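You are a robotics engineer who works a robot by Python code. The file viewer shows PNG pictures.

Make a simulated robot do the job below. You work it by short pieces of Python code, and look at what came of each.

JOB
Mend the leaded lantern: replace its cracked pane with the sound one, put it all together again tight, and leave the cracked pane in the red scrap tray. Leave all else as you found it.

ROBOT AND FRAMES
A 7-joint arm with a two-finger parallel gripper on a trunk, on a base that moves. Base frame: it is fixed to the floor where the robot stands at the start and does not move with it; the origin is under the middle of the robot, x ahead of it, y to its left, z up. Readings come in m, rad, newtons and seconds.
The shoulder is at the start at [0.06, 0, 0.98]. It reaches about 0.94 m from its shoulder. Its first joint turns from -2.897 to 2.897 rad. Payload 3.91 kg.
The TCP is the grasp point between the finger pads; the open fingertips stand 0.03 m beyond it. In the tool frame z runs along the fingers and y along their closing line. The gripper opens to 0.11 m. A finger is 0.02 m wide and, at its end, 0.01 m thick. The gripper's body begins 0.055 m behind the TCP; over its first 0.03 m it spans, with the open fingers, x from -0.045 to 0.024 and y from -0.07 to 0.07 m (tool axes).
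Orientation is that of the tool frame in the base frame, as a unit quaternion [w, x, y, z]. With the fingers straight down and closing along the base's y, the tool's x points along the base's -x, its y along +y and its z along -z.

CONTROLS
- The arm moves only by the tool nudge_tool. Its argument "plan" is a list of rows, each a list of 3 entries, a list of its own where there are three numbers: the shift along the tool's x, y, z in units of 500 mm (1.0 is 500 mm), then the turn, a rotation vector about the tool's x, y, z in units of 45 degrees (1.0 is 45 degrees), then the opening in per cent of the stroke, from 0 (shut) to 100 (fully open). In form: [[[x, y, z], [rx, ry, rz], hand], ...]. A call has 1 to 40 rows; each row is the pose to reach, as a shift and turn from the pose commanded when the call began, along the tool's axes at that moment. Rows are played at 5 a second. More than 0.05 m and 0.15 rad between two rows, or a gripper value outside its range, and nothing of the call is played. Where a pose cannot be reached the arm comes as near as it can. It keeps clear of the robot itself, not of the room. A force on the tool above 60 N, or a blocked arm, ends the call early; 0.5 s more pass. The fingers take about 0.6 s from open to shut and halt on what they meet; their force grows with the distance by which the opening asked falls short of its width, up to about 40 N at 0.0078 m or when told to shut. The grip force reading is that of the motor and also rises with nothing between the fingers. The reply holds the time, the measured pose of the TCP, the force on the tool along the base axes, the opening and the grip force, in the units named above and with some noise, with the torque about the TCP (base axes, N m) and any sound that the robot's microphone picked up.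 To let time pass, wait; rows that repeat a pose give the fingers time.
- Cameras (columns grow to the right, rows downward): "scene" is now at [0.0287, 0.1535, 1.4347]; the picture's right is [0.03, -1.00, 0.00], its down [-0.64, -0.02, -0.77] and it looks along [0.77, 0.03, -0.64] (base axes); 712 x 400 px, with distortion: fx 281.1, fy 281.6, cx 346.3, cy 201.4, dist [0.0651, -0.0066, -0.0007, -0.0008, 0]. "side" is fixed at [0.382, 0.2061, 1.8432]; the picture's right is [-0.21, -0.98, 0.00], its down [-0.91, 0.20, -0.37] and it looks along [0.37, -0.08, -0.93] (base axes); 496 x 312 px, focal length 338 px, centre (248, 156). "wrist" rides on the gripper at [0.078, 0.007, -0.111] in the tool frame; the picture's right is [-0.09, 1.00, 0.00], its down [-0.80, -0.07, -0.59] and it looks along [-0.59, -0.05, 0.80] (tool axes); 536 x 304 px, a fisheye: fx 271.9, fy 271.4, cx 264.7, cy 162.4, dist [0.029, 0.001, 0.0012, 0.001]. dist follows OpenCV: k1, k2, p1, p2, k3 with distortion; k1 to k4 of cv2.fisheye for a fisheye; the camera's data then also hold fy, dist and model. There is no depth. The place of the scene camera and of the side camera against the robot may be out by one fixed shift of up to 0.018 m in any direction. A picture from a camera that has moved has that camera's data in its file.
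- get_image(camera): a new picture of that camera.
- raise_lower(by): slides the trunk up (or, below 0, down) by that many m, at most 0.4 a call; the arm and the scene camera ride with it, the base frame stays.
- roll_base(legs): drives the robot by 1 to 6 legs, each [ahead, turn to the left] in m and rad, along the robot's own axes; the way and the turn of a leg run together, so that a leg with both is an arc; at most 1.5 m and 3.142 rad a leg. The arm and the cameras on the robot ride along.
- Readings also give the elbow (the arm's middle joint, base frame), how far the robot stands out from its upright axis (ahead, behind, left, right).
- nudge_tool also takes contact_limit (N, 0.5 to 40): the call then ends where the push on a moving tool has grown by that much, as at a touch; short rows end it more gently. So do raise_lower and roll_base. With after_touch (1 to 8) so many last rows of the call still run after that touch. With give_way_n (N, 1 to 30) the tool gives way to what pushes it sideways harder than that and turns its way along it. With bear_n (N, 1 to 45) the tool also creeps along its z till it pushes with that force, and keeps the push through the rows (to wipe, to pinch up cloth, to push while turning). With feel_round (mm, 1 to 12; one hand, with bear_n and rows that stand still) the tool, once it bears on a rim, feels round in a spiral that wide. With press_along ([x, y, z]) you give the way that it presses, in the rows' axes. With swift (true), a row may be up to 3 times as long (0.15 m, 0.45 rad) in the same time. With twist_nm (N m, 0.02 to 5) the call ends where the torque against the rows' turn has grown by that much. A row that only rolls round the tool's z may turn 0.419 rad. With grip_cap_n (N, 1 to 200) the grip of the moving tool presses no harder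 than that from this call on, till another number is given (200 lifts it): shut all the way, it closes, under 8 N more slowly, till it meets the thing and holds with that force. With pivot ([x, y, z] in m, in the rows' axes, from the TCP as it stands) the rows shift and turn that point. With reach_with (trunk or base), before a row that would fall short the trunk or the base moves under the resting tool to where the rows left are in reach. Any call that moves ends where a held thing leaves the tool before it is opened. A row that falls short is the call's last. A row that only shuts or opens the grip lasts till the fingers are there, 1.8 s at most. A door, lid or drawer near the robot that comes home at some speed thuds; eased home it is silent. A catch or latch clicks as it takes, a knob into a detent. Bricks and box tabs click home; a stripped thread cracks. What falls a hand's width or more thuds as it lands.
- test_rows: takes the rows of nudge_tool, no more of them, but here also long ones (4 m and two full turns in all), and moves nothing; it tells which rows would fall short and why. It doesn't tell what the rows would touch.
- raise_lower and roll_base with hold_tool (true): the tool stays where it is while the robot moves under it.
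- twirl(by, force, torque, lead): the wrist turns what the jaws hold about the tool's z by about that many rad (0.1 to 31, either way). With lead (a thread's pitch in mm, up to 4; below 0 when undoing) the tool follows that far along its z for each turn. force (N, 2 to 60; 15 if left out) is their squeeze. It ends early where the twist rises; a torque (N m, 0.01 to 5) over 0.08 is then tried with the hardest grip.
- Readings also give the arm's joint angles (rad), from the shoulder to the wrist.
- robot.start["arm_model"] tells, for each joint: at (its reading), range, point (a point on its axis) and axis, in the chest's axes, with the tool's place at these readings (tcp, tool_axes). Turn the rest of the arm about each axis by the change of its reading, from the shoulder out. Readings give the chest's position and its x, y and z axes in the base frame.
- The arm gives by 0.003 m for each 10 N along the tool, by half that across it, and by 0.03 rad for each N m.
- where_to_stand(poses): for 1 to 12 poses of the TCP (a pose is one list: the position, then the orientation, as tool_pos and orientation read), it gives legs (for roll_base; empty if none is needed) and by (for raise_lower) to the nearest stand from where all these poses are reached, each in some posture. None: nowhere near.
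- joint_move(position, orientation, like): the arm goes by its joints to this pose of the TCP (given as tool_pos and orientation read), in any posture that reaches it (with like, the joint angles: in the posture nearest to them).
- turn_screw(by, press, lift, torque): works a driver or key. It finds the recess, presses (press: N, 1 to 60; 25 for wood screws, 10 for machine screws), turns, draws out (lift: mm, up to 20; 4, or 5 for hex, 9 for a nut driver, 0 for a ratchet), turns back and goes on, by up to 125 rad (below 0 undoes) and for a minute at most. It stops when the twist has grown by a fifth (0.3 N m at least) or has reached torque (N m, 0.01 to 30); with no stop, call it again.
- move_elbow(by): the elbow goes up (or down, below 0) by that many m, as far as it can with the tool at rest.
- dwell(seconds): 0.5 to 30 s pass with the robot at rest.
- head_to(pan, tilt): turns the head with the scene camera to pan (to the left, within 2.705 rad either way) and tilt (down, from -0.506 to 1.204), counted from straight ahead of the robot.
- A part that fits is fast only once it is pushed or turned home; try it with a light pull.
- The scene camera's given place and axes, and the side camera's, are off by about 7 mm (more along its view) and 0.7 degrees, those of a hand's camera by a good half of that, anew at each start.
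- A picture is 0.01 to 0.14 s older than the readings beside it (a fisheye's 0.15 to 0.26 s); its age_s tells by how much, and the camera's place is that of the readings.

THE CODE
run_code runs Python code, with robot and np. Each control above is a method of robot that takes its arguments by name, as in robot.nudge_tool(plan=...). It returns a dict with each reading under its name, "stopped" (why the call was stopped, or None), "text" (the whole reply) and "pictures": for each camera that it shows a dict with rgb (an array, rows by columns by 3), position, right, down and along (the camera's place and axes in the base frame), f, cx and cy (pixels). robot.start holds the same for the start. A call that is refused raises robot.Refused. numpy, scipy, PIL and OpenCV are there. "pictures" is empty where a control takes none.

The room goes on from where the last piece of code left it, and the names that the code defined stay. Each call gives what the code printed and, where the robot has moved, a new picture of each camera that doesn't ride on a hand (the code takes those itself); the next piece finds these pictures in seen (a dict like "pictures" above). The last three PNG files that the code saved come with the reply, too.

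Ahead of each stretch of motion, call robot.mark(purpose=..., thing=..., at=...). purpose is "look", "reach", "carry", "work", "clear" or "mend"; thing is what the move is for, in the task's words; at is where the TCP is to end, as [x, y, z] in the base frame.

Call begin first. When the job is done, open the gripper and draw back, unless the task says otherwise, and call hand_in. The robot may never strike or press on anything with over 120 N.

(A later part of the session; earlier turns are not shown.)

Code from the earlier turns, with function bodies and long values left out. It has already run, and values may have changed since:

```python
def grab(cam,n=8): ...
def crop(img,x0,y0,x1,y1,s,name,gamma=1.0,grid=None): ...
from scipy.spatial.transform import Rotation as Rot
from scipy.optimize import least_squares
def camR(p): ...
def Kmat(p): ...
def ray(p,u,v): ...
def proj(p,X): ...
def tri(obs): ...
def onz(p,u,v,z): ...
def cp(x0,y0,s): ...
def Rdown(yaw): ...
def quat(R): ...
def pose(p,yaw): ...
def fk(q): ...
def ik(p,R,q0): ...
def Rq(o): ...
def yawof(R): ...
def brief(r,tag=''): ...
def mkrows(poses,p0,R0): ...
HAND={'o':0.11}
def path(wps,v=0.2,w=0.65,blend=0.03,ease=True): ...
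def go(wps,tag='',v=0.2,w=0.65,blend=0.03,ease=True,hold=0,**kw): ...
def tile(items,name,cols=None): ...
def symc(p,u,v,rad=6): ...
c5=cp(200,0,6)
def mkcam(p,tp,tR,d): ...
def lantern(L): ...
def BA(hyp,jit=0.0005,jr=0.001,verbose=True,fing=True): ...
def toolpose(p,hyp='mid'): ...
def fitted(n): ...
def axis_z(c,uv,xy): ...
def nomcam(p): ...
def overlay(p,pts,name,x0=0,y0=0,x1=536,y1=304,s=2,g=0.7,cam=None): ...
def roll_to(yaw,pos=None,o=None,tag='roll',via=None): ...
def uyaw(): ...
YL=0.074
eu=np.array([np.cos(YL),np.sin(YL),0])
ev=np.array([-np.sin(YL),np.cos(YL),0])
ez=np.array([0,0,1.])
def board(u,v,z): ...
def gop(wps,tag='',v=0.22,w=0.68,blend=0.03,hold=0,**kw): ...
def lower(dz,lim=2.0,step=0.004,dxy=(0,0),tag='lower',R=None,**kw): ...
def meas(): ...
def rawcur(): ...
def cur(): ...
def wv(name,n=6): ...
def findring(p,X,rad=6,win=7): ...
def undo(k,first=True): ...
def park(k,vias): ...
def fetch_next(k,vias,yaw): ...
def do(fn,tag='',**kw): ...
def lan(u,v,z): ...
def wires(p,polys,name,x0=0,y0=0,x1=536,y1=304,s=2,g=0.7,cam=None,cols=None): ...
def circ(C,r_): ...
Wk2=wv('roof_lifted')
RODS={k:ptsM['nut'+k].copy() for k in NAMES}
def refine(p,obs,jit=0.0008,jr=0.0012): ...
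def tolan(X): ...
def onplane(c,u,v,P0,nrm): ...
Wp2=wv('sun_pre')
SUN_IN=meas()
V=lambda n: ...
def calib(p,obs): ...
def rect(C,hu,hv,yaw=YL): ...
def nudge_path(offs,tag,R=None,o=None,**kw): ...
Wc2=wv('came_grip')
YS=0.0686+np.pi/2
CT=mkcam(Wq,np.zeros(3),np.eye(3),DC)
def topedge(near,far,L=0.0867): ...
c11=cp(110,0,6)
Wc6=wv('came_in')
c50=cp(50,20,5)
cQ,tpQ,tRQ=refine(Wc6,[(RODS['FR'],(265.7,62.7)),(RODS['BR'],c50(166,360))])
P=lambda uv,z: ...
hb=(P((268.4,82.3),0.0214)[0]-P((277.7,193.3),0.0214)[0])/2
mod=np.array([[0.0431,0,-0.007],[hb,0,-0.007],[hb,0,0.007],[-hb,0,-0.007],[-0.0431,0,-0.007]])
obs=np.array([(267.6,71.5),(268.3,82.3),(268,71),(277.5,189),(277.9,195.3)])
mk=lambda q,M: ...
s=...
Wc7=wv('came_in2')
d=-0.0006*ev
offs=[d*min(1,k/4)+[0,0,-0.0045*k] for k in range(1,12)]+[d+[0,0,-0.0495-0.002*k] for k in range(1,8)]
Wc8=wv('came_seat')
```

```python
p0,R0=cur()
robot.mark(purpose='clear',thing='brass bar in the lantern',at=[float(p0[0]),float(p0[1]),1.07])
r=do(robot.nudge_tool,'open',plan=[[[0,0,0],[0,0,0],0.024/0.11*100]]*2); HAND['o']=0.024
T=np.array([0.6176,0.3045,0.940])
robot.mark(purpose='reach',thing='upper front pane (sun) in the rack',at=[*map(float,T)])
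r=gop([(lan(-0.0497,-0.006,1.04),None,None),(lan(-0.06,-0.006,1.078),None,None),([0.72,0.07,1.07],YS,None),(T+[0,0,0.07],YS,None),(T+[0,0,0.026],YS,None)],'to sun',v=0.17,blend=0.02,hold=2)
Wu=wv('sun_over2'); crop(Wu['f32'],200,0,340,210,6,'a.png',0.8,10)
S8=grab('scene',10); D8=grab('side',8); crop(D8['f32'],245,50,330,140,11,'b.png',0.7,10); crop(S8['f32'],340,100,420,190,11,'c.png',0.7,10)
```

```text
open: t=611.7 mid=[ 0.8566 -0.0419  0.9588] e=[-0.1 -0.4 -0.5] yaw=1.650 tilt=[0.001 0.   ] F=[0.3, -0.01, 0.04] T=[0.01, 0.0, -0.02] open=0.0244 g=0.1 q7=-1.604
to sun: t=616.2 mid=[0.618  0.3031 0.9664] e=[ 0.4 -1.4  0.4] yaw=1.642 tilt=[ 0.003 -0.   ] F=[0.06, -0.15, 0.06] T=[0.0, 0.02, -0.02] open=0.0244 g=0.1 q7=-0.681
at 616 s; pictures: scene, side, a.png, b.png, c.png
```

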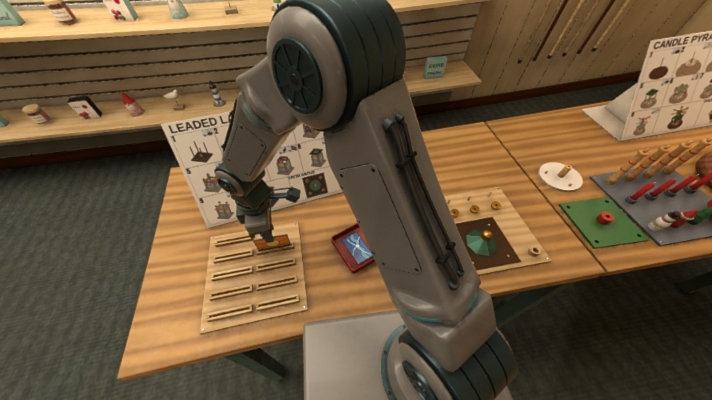

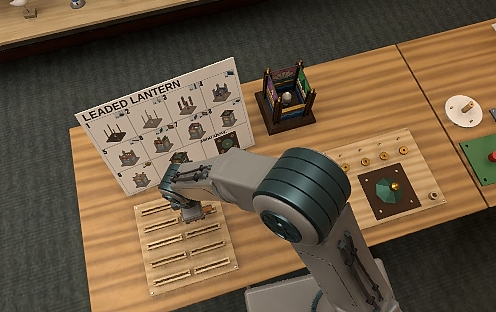

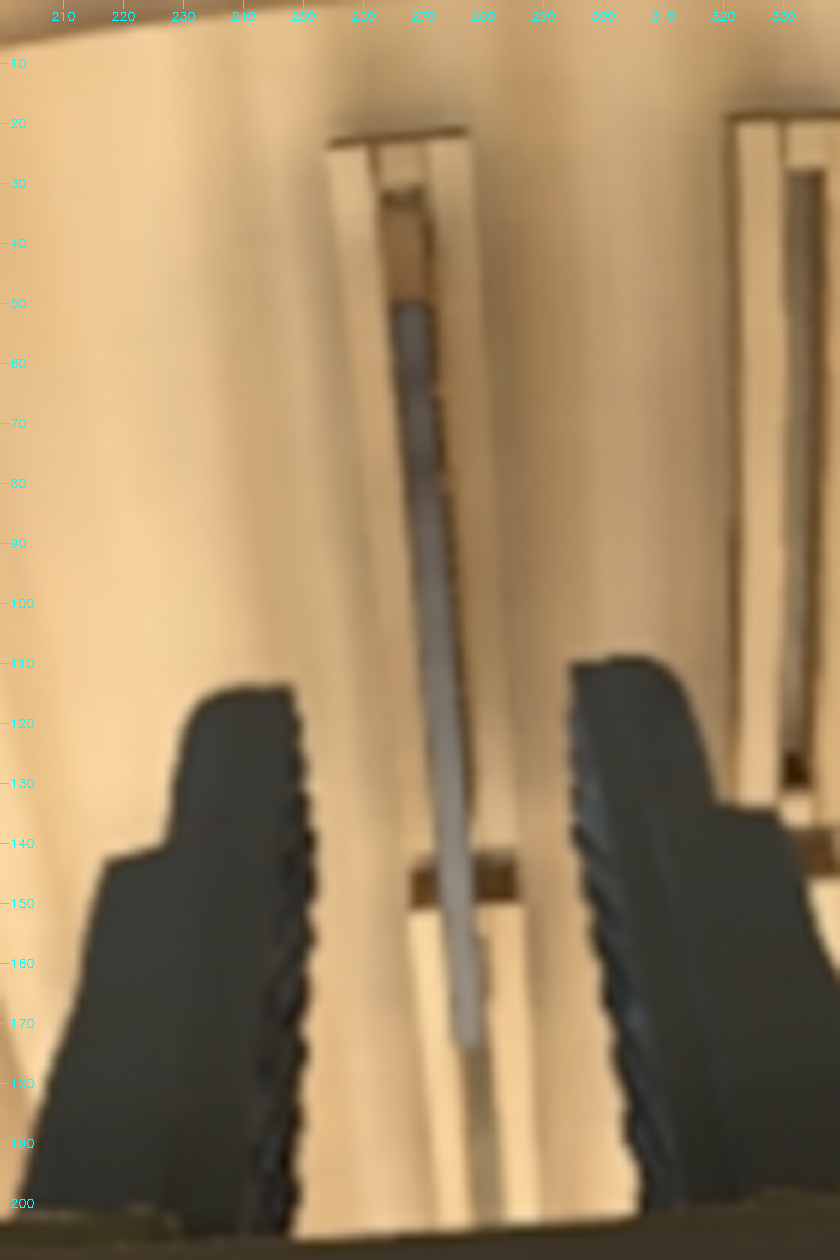

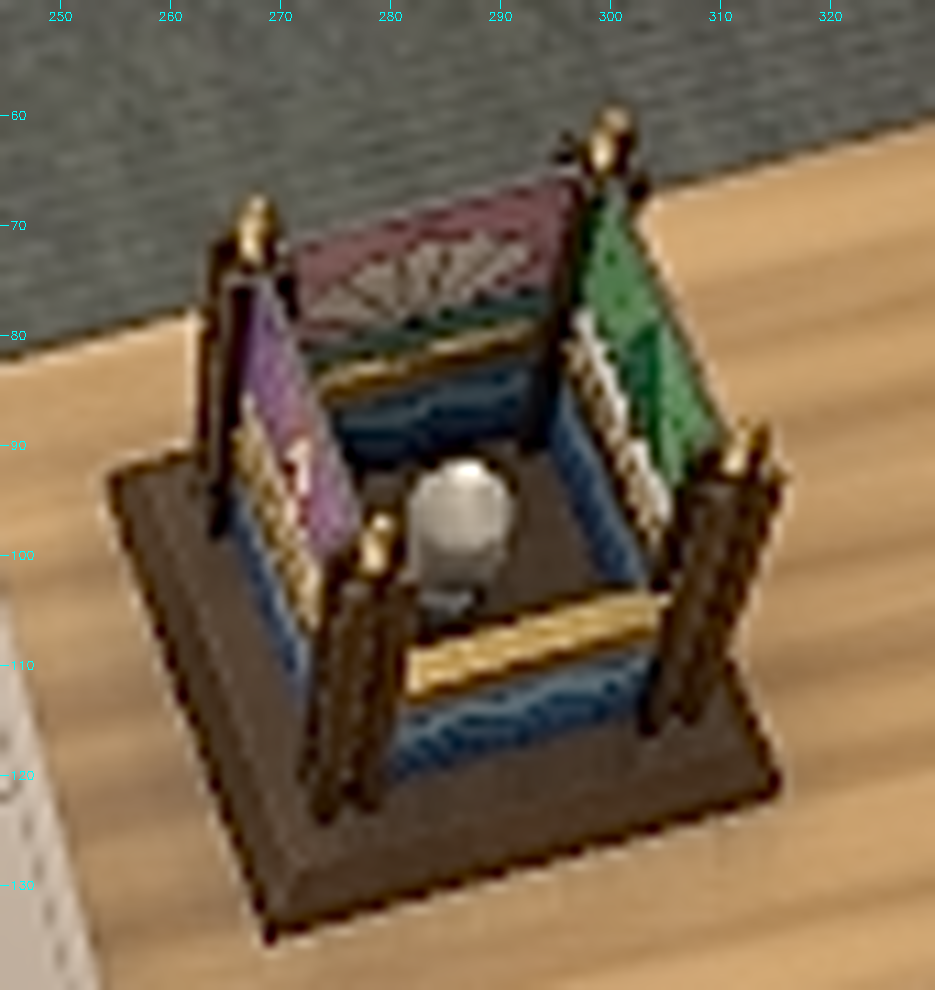

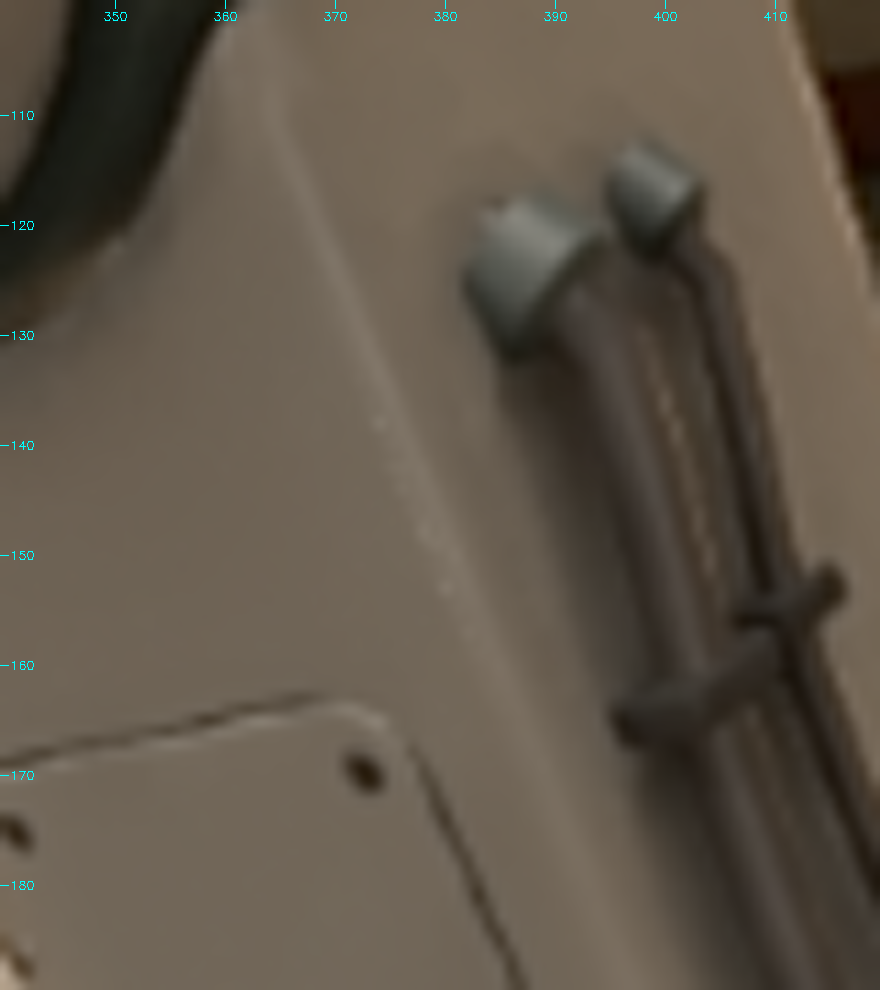

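```python
A,B=topedge(c5(411,300),c5(469,1047)); print(A,B)
tp,tR=toolpose(Wu); M=(A+B)/2; d=tR@np.array([M[0]*0.7,M[1]*0.6,0]); d[2]=0.940-tp[2]; print(d)
p0,R0=cur()
r=go([(p0+d*[1,1,0.4],Rdown(YS),0.022),(p0+d,Rdown(YS),0.018)],'round sun',v=0.05)
r=do(robot.nudge_tool,'pinch sun',plan=[[[0,0,0],[0,0,0],0]]*3,grip_cap_n=25); HAND['o']=0
assert 0.002<r['opening']<0.006
SUN_PICK=meas()
robot.mark(purpose='carry',thing='upper front pane (sun) back into the lantern',at=[*map(float,lan(-0.0495,0,1.021))])
p0,R0=cur()
r=go([(p0+[0,0,0.02],R0,0)],'lift sun',v=0.04)
p0,R0=cur(); YG=1.649
r=gop([(p0+[0,0,0.08],None,0),([0.73,0.04,1.125],YG,0),(lan(-0.0497,0,1.128),YG,0),(lan(-0.0497,0,1.099),YG,0)],'carry sun',v=0.18,blend=0.02,hold=2)
Wu2=wv('sun_hover2'); overlay(Wu2,RODS,'a.png',110,0,330,210,6,0.6)
tile([(Wu2['f32'],245,10,295,75,14,0.6),(Wu2['f32'],255,150,305,210,14,0.6)],'b.png')
print(tolan(meas()[0]))
```

```text
[0.0416 0.0013 0.0415] [-0.0451  0.0006  0.0415]
[-0.0006  0.0012 -0.0264]
round sun: t=617.6 mid=[0.6163 0.3032 0.9407] e=[-0.8 -2.   1. ] yaw=1.644 tilt=[ 0.004 -0.001] F=[-0.5, -0.3, 0.2] T=[-0.04, 0.02, -0.01] open=0.0179 g=0.0 q7=-0.656
pinch sun: t=619.0 mid=[0.6164 0.3035 0.9403] e=[-0.4 -1.   0.2] yaw=1.644 tilt=[ 0.002 -0.001] F=[-0.07, -0.3, 0.35] T=[0.02, 0.01, 0.04] open=0.003 g=27.2 q7=-0.656
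lift sun: t=620.3 mid=[0.6175 0.3062 0.9604] e=[0.9 2.  0.2] yaw=1.643 tilt=[ 0.004 -0.002] F=[-0.5, 0.7, -1.1] T=[-0.03, 0.02, -0.01] open=0.003 g=26.5 q7=-0.67
carry sun: t=624.6 mid=[ 0.8563 -0.0339  1.0957] e=[-0.2  1.7 -3.3] yaw=1.642 tilt=[-0.005 -0.   ] F=[0.1, 0.09, -1.04] T=[0.01, 0.0, 0.0] open=0.003 g=26.9 q7=-1.621
[-0.0498  0.0018  1.0957]
at 625 s; pictures: scene, side, a.png, b.png
```

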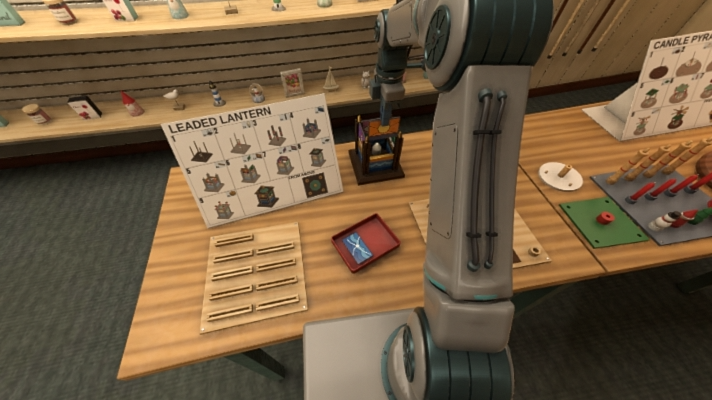

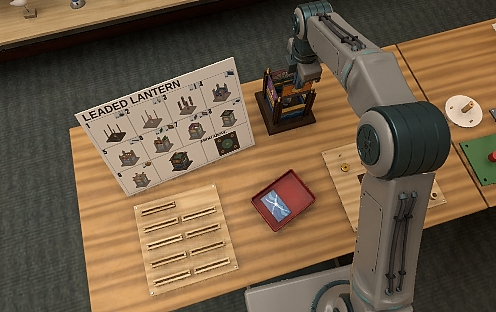

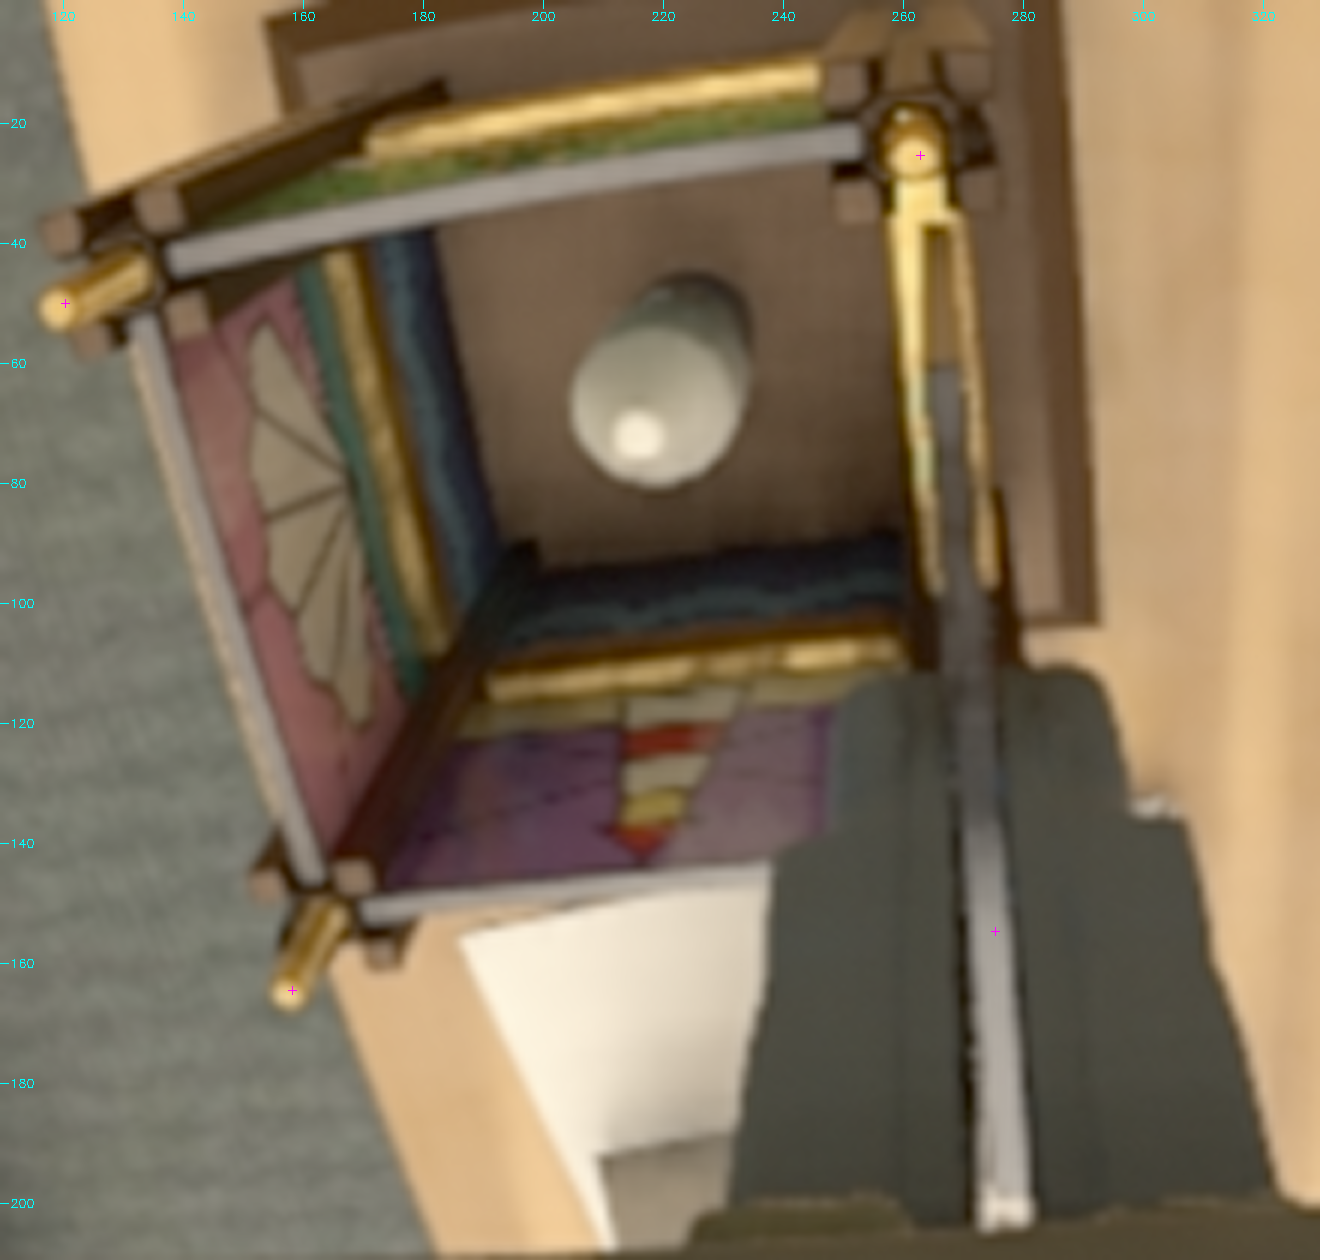

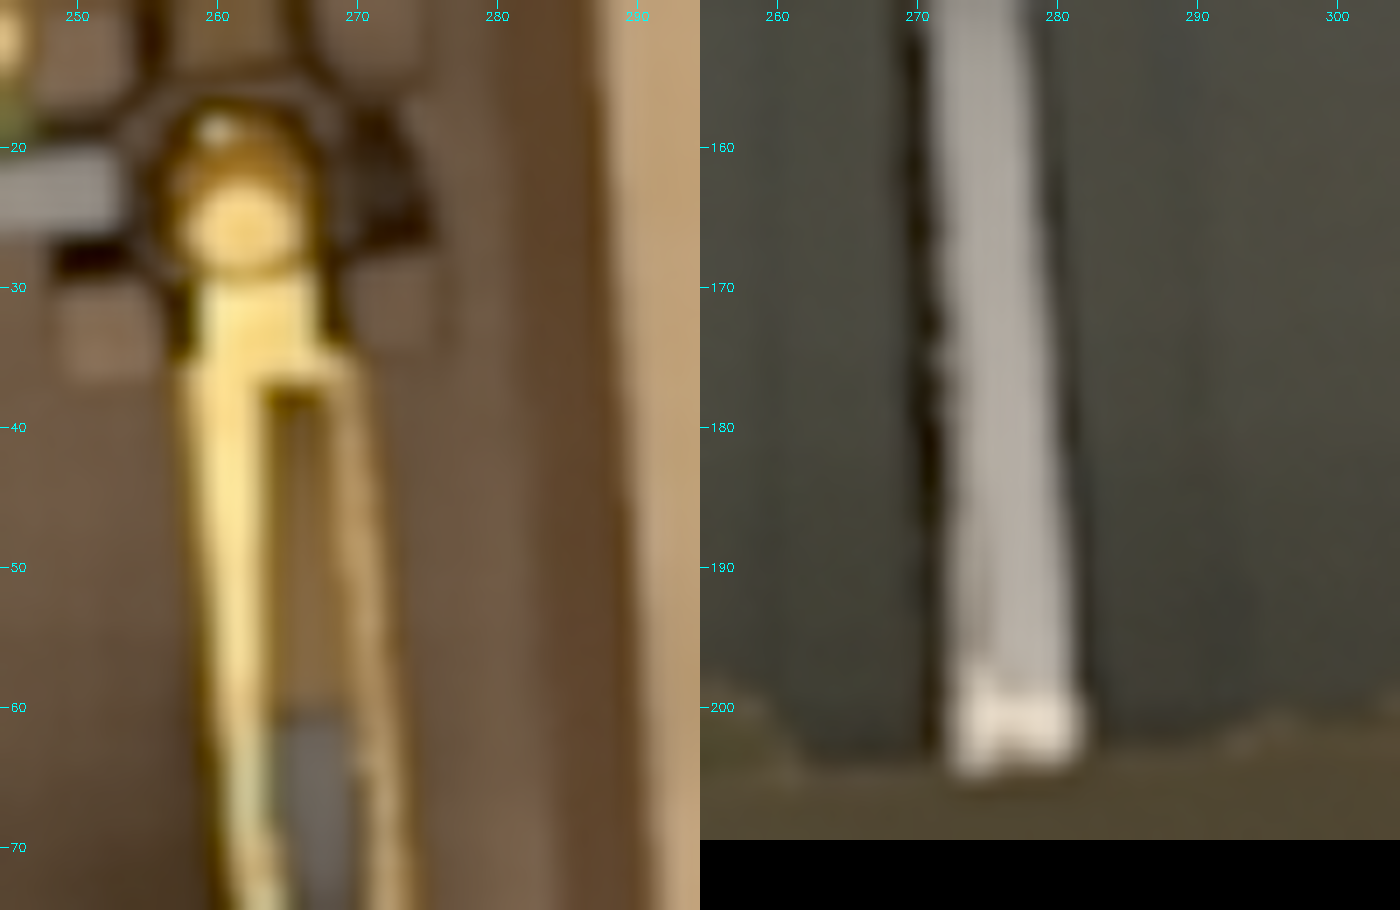

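```python
def sunpose(W,rods,near,far,bot):
    cQ,tpQ,tRQ=refine(W,rods)
    A,B=topedge(near,far); bt=onplane(CT,*bot,np.array([0,0,A[2]+0.0685]),ez)
    print('tool',tolan(tpQ)*1000,'yaw',yawof(tRQ),tRQ[:2,2]); print('in hand',A,B,bt)
    for P_ in(A,B): print('  bottom corner',tolan(tpQ+tRQ@(P_+[0,0,0.0685]))*1000)
    print('  seen bottom',tolan(tpQ+tRQ@bt)*1000)
    return cQ
cQ=sunpose(Wu2,[(RODS['FR'],(261.7,25.8)),(RODS['BR'],c11(57,307)),(RODS['BL'],c11(288,994))],(267,60.5),(277.3,199),(265.7,36.8))
for n,uv in [('FR rib in',(252.5,36.5)),('FR rib out',(272.5,34.3))]: print(n,tolan(onz(cQ,*uv,1.0085))*1000)
```

```text
refine [-0.71 -0.22 -0.49  0.04  0.21 -0.17] res [ 0.03 -0.07  0.19  0.06 -0.14 -0.03]
tool [ -50.4794    1.5905 1095.1983] yaw 1.64150049935452 [-0.0053 -0.    ]
in hand [0.0421 0.0006 0.0157] [-0.0446 -0.0006  0.0157] [0.0414 0.0002 0.0842]
  bottom corner [ -51.6187  -40.5196 1011.029 ]
  bottom corner [ -50.2011   46.1688 1011.0516]
  seen bottom [ -51.2288  -39.8161 1011.0272]
FR rib in [ -42.084   -40.5354 1008.5   ]
FR rib out [ -56.0861  -40.7444 1008.5   ]
at 625 s; pictures: none, as the robot has not moved
```

```python
d=0.0011*eu-0.0028*ev
R1=Rot.from_rotvec([0,0,0.009]).as_matrix()@cur()[1]
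r=nudge_path([d*0.5,d,d+[0,0,-0.0006],d+[0,0,-0.0006]],'align sun',R=R1)
Wu3=wv('sun_hover3'); overlay(Wu3,RODS,'a.png',110,0,330,210,6,0.6)
tile([(Wu3['f32'],245,10,295,75,14,0.6)],'b.png')
```

```text
align sun: t=625.7 mid=[ 0.8566 -0.0376  1.0957] e=[-1.1  0.1 -1.6] yaw=1.651 tilt=[-0.004 -0.002] F=[-0.2, 0.6, -0.1] T=[0.03, -0.01, -0.02] open=0.003 g=27.2 q7=-1.637
at 626 s; pictures: scene, side, a.png, b.png
```

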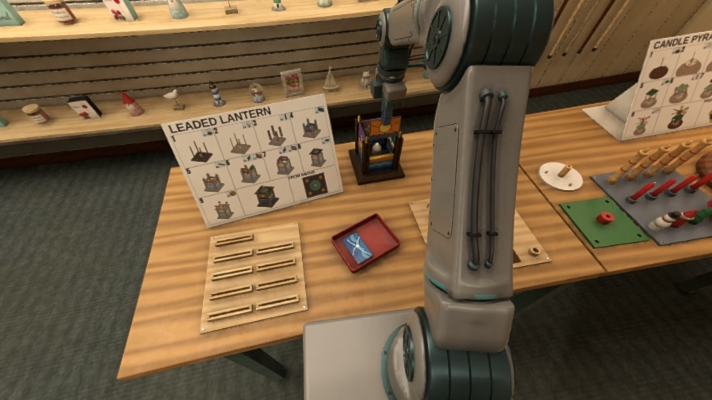

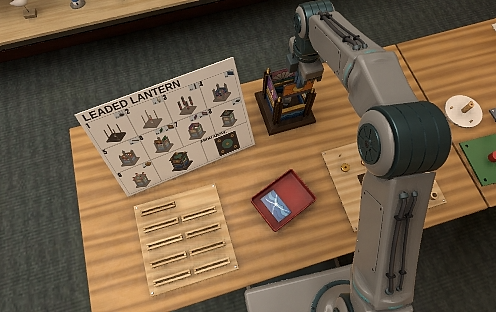

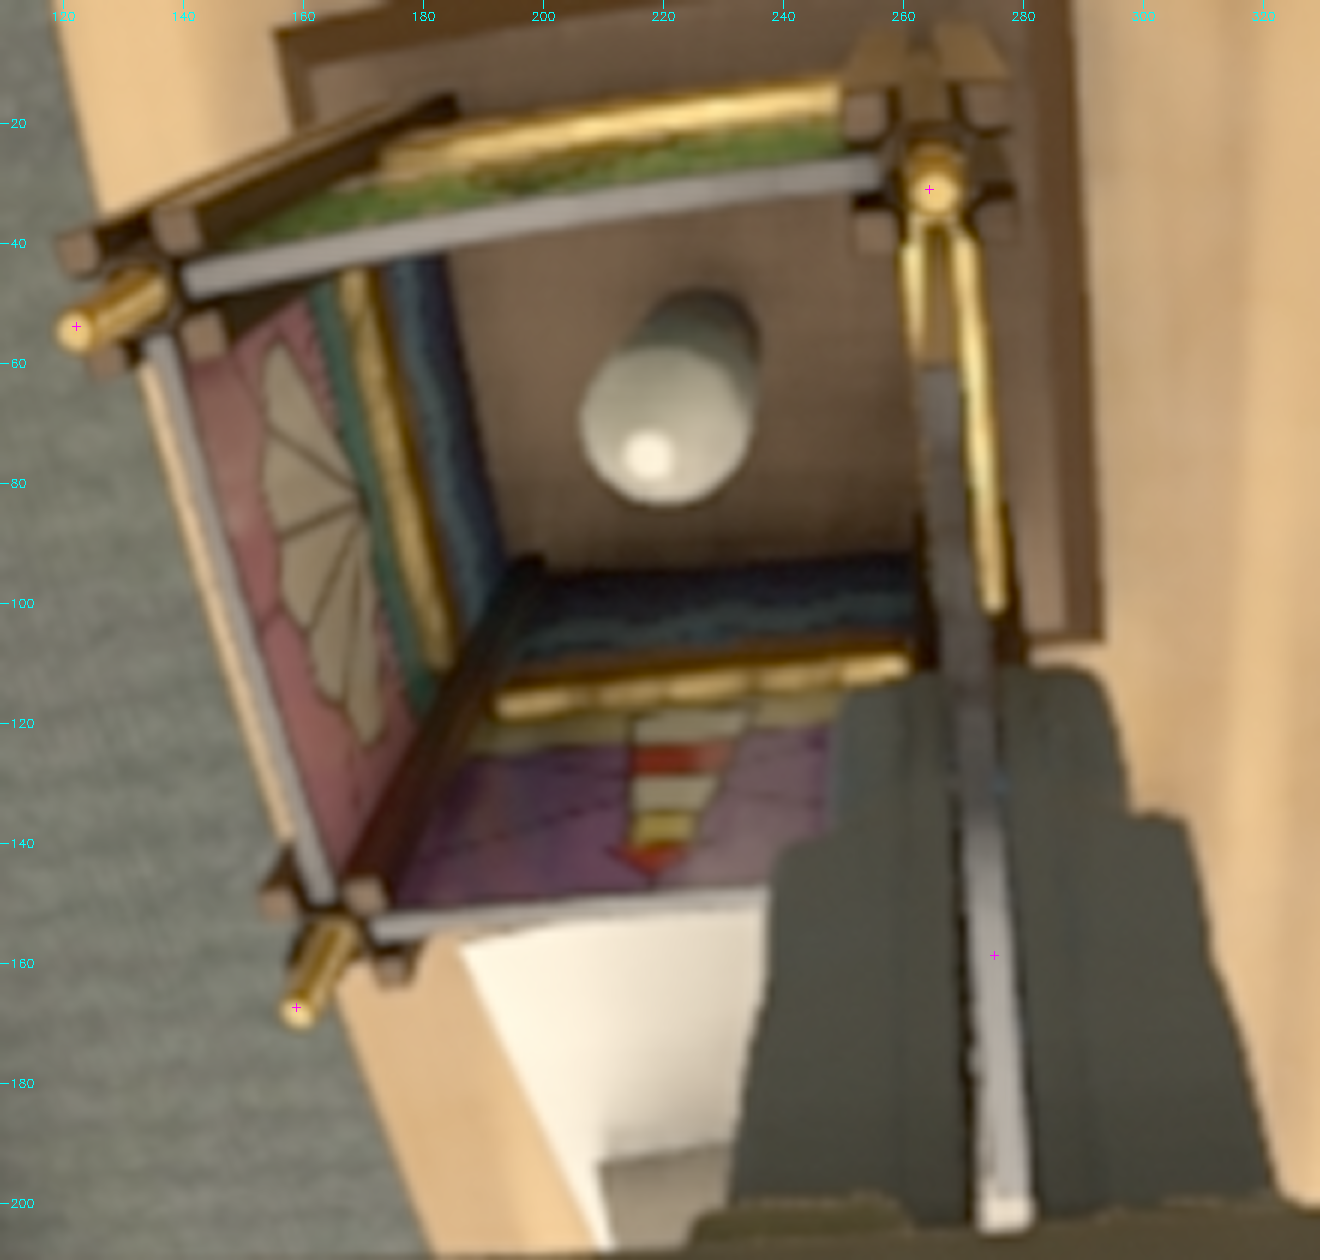

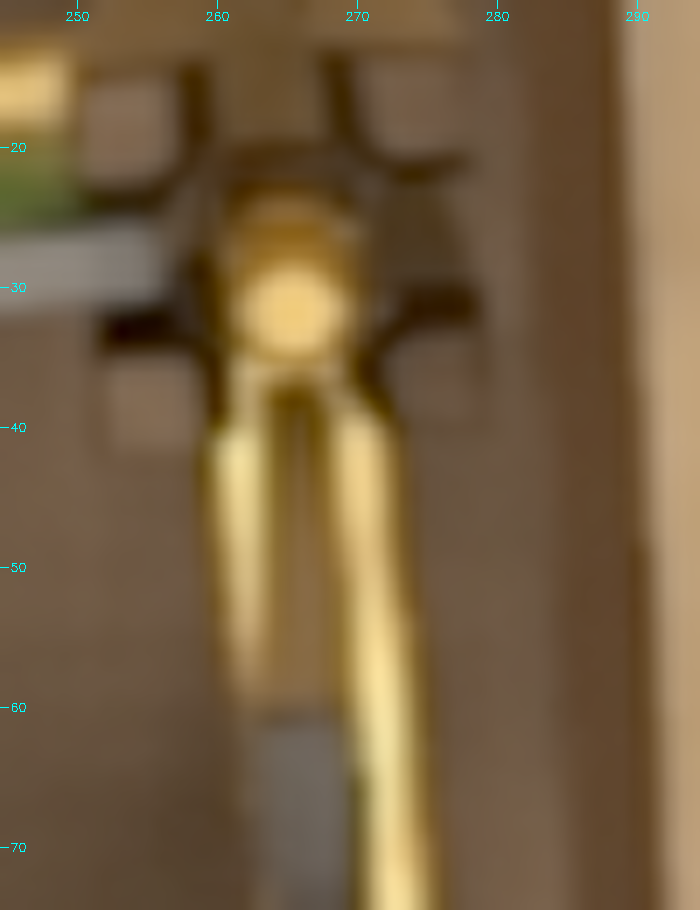

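```python
cQ=sunpose(Wu3,[(RODS['FR'],(265.4,31.5)),(RODS['BR'],c11(76,331)),(RODS['BL'],c11(298,1012))],(266.7,60.5),(277.3,199),(265.7,36.6))
d=0.0004*ev
offs=[d+[0,0,-0.002],d+[0,0,-0.005],d+[0,0,-0.008]]+[d+[0,0,-0.008-0.0045*k] for k in range(1,18)]
r=nudge_path(offs,'sun in',contact_limit=4.5)
Wu4=wv('sun_in'); overlay(Wu4,RODS,'a.png',130,0,370,210,6,0.55)
print(tolan(meas()[0]),tolan(SUN_IN[0]))
```

```text
refine [ 0.53 -0.28 -0.85  0.02  0.15 -0.17] res [-0.25  0.15  0.15 -0.27  0.07  0.03]
tool [ -49.2107   -2.2965 1094.8252] yaw 1.6506556410589959 [-0.0043 -0.0017]
in hand [0.0422 0.0004 0.0156] [-0.0445 -0.0006  0.0156] [0.0416 0.0002 0.0841]
  bottom corner [ -49.7587  -44.5688 1010.7391]
  bottom corner [ -49.2716   42.1297 1010.6208]
  seen bottom [ -49.5241  -43.9913 1010.7373]
sun in: t=630.2 mid=[ 0.8573 -0.0375  1.0214] e=[ 0.1 -0.2  0. ] yaw=1.658 tilt=[0.001 0.   ] F=[-0.9, 2.9, 0.4] T=[-0.06, -0.01, -0.04] open=0.003 g=26.8 q7=-1.628
    STOP: stopped in row 20: the force on the tool changed by as much as was asked; the commanded pose now lies on the row's line, as far along as the tool got
[-0.0489 -0.0019  1.0214] [-0.051  -0.0011  1.0214]
at 630 s; pictures: scene, side, a.png
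```

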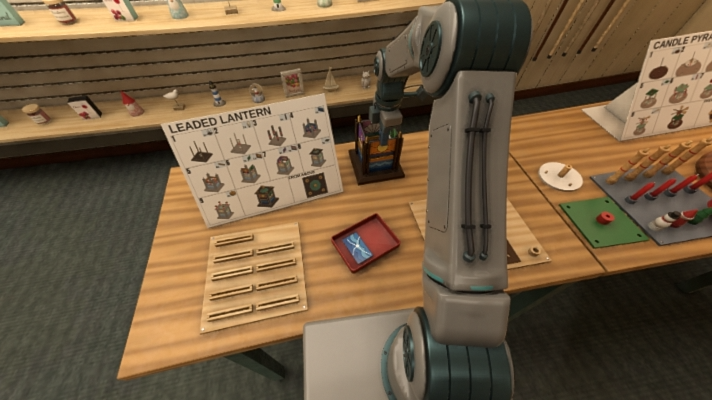

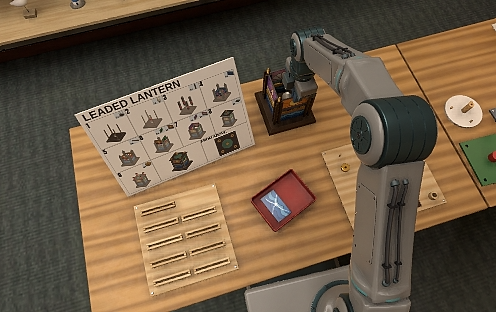

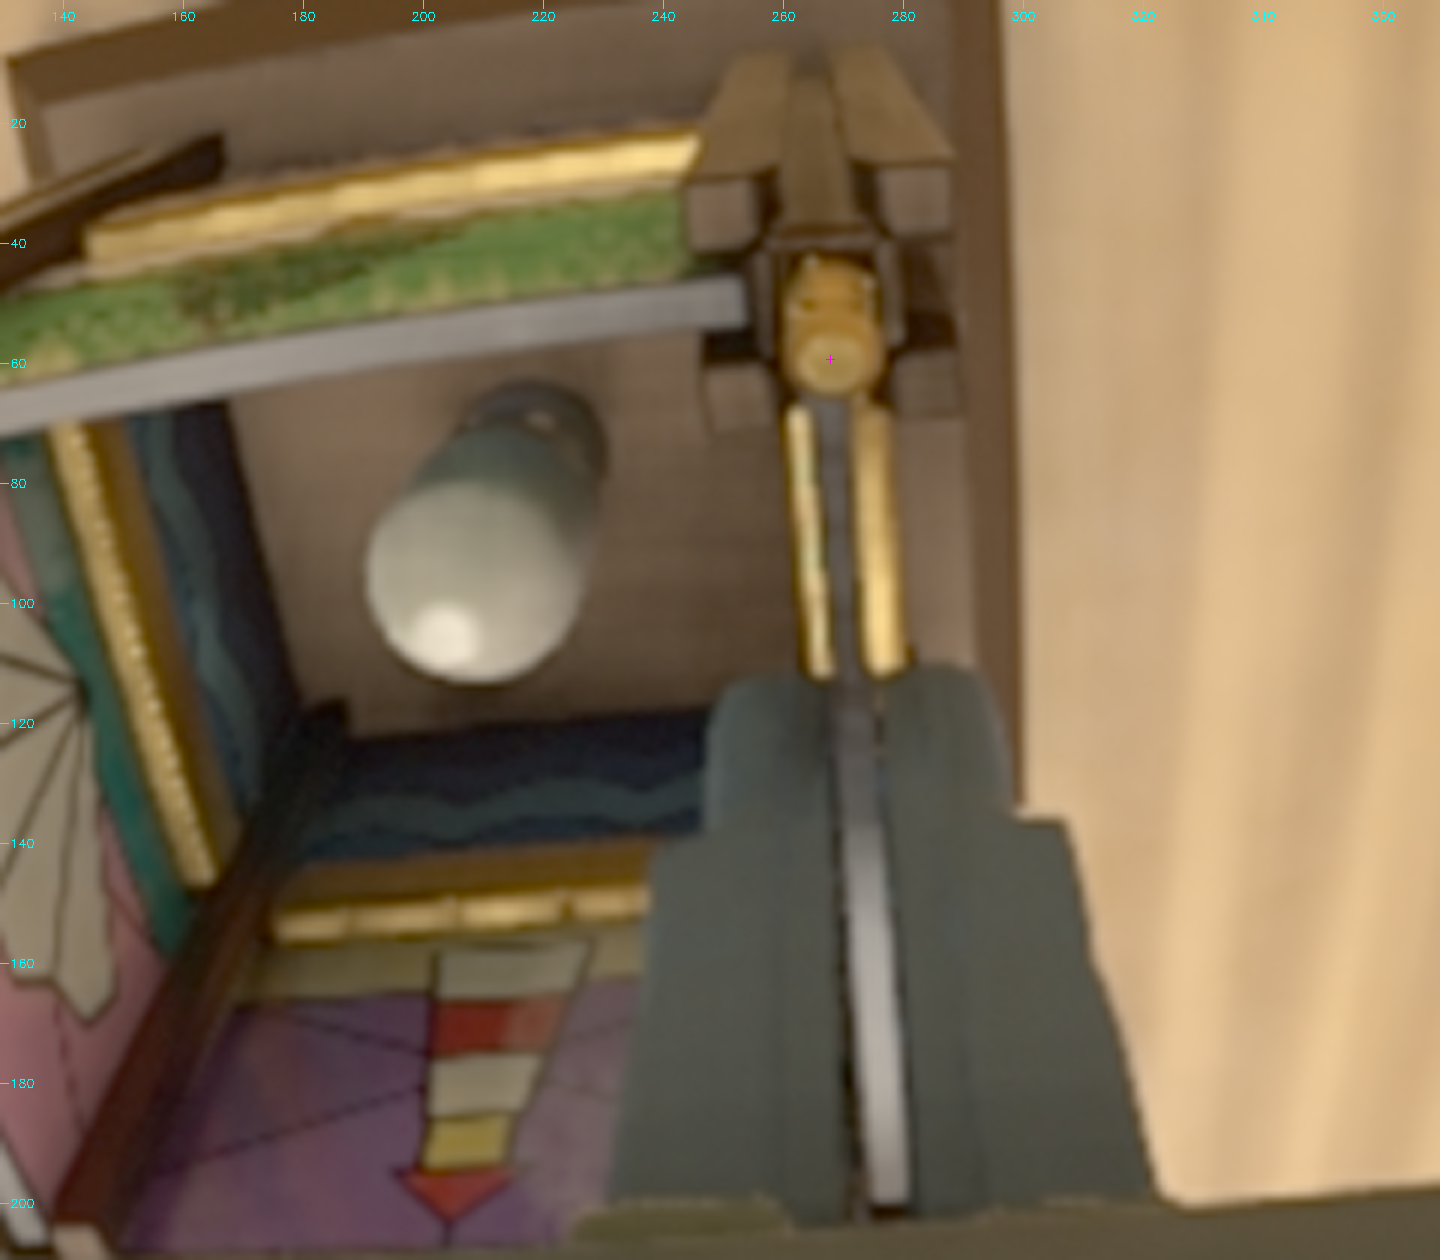

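```python
p0,R0=cur()
robot.mark(purpose='clear',thing='upper front pane (sun) in the lantern',at=[float(p0[0]),float(p0[1]),1.07])
r=do(robot.nudge_tool,'open',plan=[[[0,0,0],[0,0,0],0.022/0.11*100]]*2); HAND['o']=0.022
Wu5=wv('sun_rel')
tile([(Wu5['f32'],230,20,320,210,6,0.55),(Wp2['f32'],230,20,320,210,6,0.55)],'b.png')
T=np.array([0.5627,-0.2632,0.9220])
robot.mark(purpose='reach',thing='roof on the parts board, by its knob',at=[*map(float,T)])
r=gop([(lan(-0.0497,0,1.075),None,0.026),([0.72,-0.13,1.075],1.0,0.04),(T+[0,0,0.075],0.15,0.044),(T+[0,0,0.03],0.073,0.044),(T+[0,0,0.004],0.073,0.042)],'to roof',v=0.17,blend=0.02,hold=2)
Wr1=wv('roof_pre2'); crop(Wr1['f32'],130,0,410,200,5,'a.png',0.7,10)
S9=grab('scene',10); crop(S9['f32'],340,100,420,190,11,'c.png',0.7,10)
```

```text
open: t=630.9 mid=[ 0.8561 -0.0386  1.0216] e=[-1.1 -1.2  0.2] yaw=1.658 tilt=[-0.001 -0.   ] F=[-0.28, 0.96, 0.07] T=[-0.01, 0.0, -0.04] open=0.0221 g=0.1 q7=-1.63
to roof: t=635.0 mid=[ 0.5627 -0.2638  0.9251] e=[ 0.  -0.6 -0.9] yaw=0.069 tilt=[-0.001  0.004] F=[0.11, -0.11, -0.31] T=[-0.02, 0.01, 0.0] open=0.0424 g=0.1 q7=-1.03
at 635 s; pictures: scene, side, b.png, a.png, c.png
```

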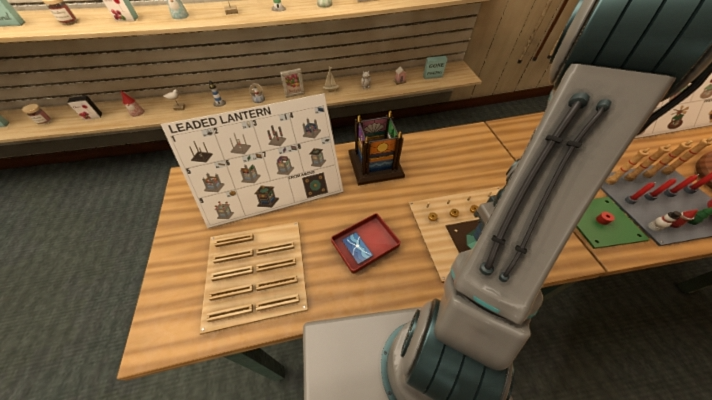

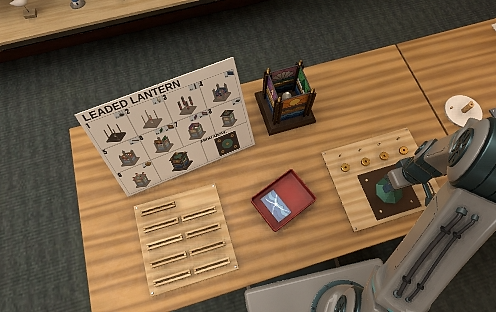

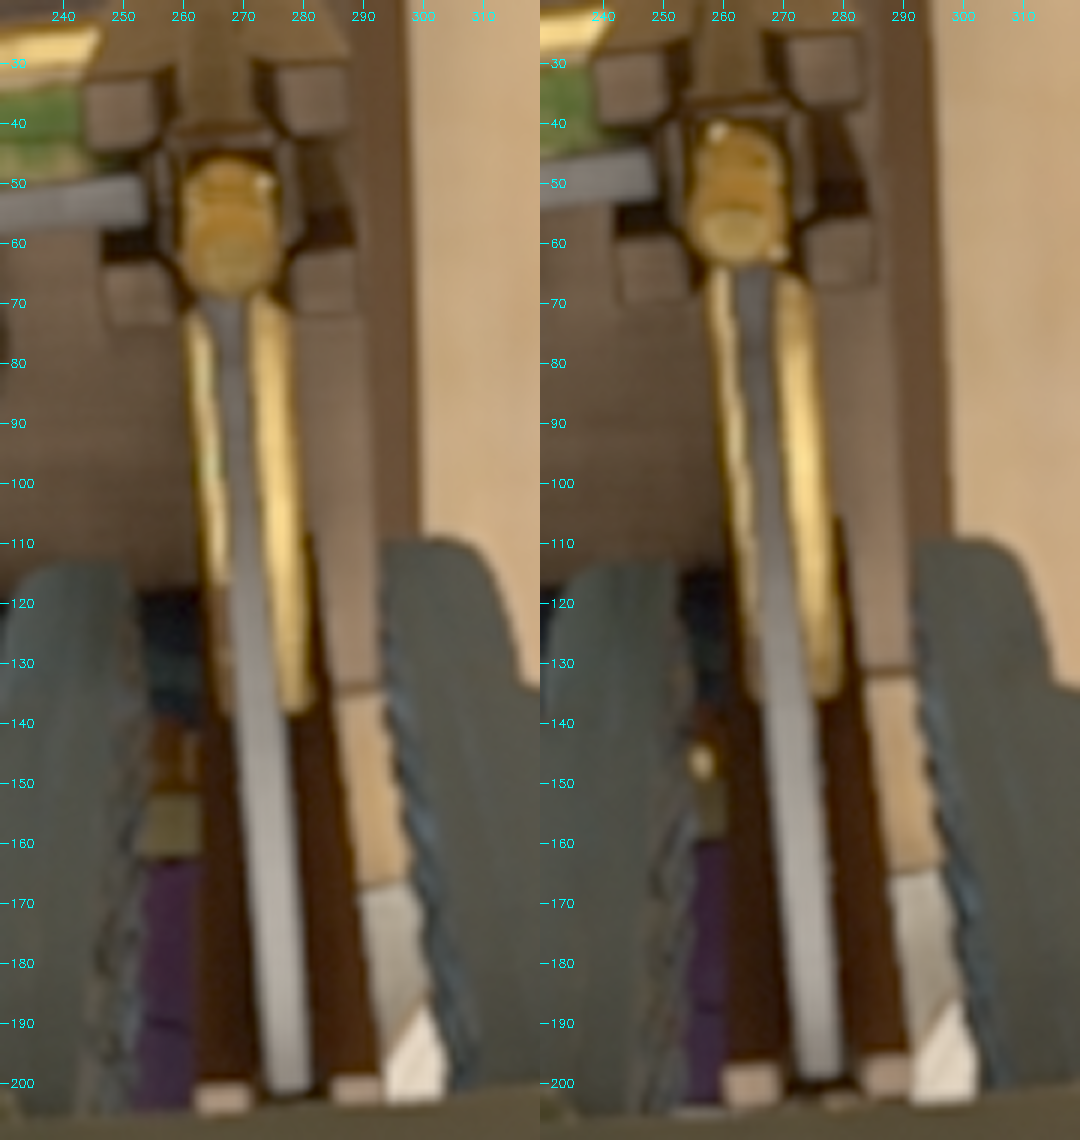

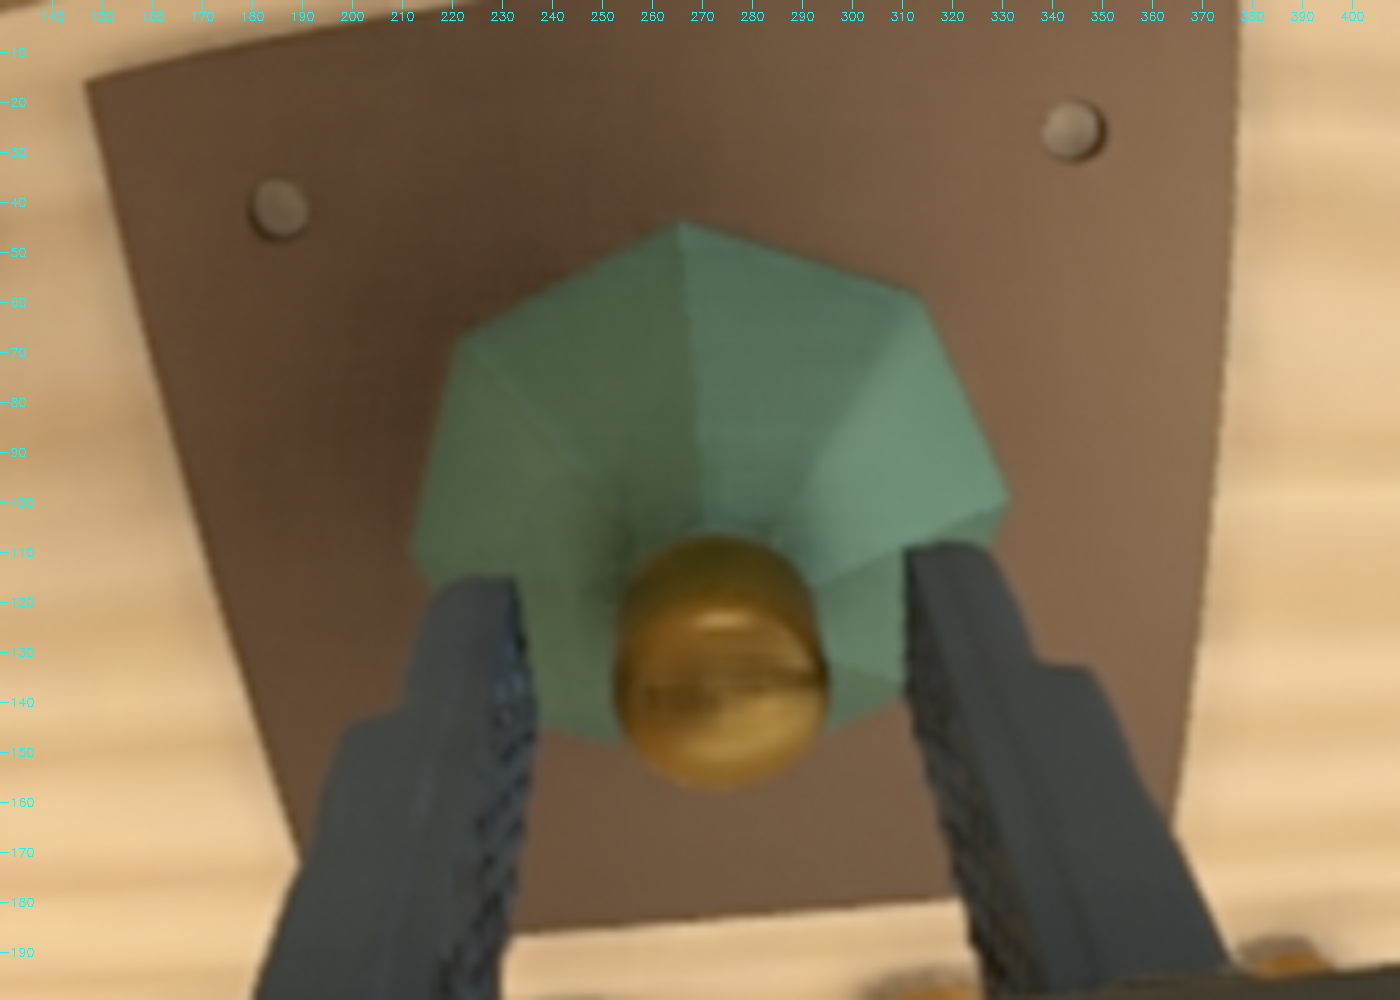

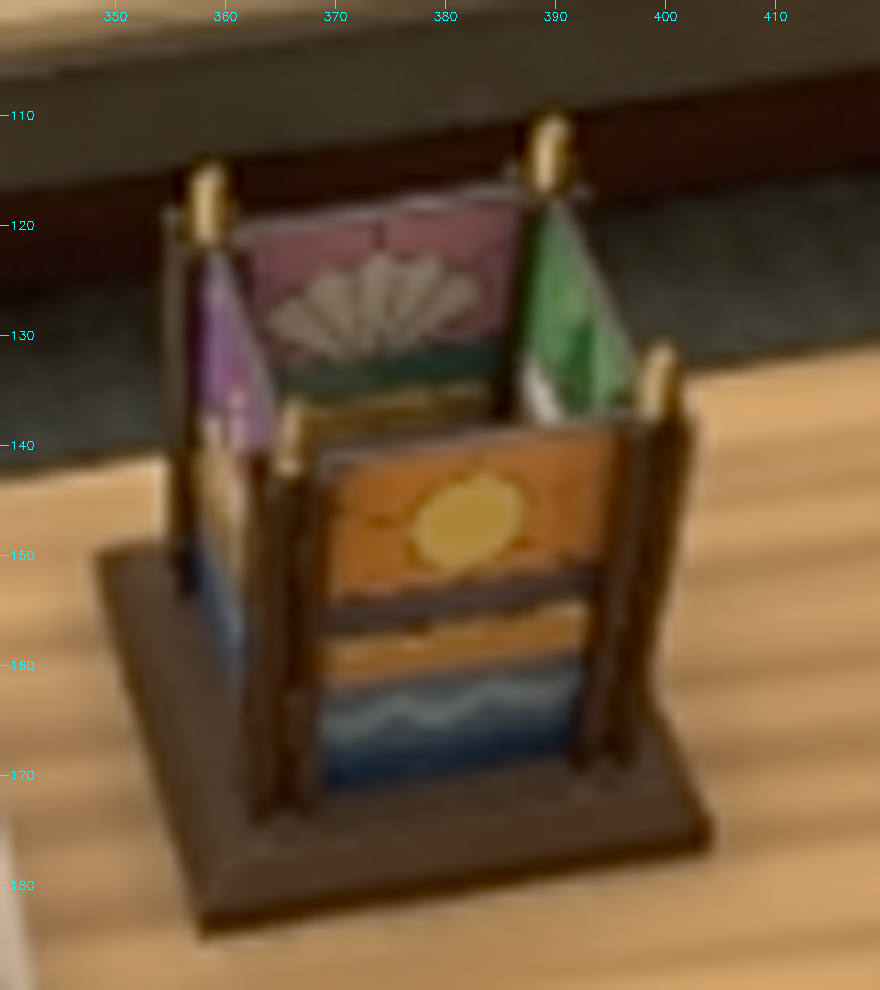

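```python
p0,R0=cur()
r=go([(p0+[0.0003,0.0002,-0.003],Rdown(0.073),0.034)],'round knob',v=0.03)
r=do(robot.nudge_tool,'grip knob',plan=[[[0,0,0],[0,0,0],0]]*3,grip_cap_n=40); HAND['o']=0
assert 0.02<r['opening']<0.026
ROOF_PICK=meas()
robot.mark(purpose='carry',thing='roof back onto the lantern',at=[0.906,-0.032,1.073])
p0,R0=cur()
r=gop([(p0+[0,0,0.06],None,0),([0.71,-0.18,1.115],YL,0),(lan(0,0,1.125),YL,0),(lan(0,0,1.0985),YL,0)],'carry roof',v=0.17,blend=0.015,hold=2)
Wr2=wv('roof_hover'); overlay(Wr2,RODS,'a.png',130,0,410,200,5)
tile([(Wr2['f32'],170,25,200,55,16,0.6),(Wr2['f32'],331,11,361,41,16,0.6),(Wr2['f32'],326,143,356,173,16,0.6),(Wk2['f32'],170,25,200,55,16,0.6),(Wk2['f32'],331,11,361,41,16,0.6),(Wk2['f32'],326,143,356,173,16,0.6)],'b.png',3)
print(tolan(meas()[0]))
```

```text
round knob: t=636.1 mid=[ 0.5617 -0.2629  0.9223] e=[-1.3  0.3 -0.4] yaw=0.068 tilt=[-0.002  0.004] F=[-0.2, 0.0, 0.3] T=[0.01, -0.01, -0.01] open=0.0337 g=0.0 q7=-1.033
grip knob: t=637.1 mid=[ 0.5618 -0.2628  0.9225] e=[-0.7  0.2 -0.1] yaw=0.070 tilt=[-0.001  0.002] F=[-0.22, 0.2, 0.37] T=[-0.15, -0.01, 0.03] open=0.0228 g=40.1 q7=-1.03
carry roof: t=641.4 mid=[ 0.905  -0.0307  1.0997] e=[-1.   1.3  1.2] yaw=0.076 tilt=[-0.     0.002] F=[0.08, -0.14, -3.37] T=[-0.03, 0.02, -0.02] open=0.0228 g=40.0 q7=-0.192
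[-0.0009  0.0014  1.0997]
at 641 s; pictures: scene, side, a.png, b.png
```

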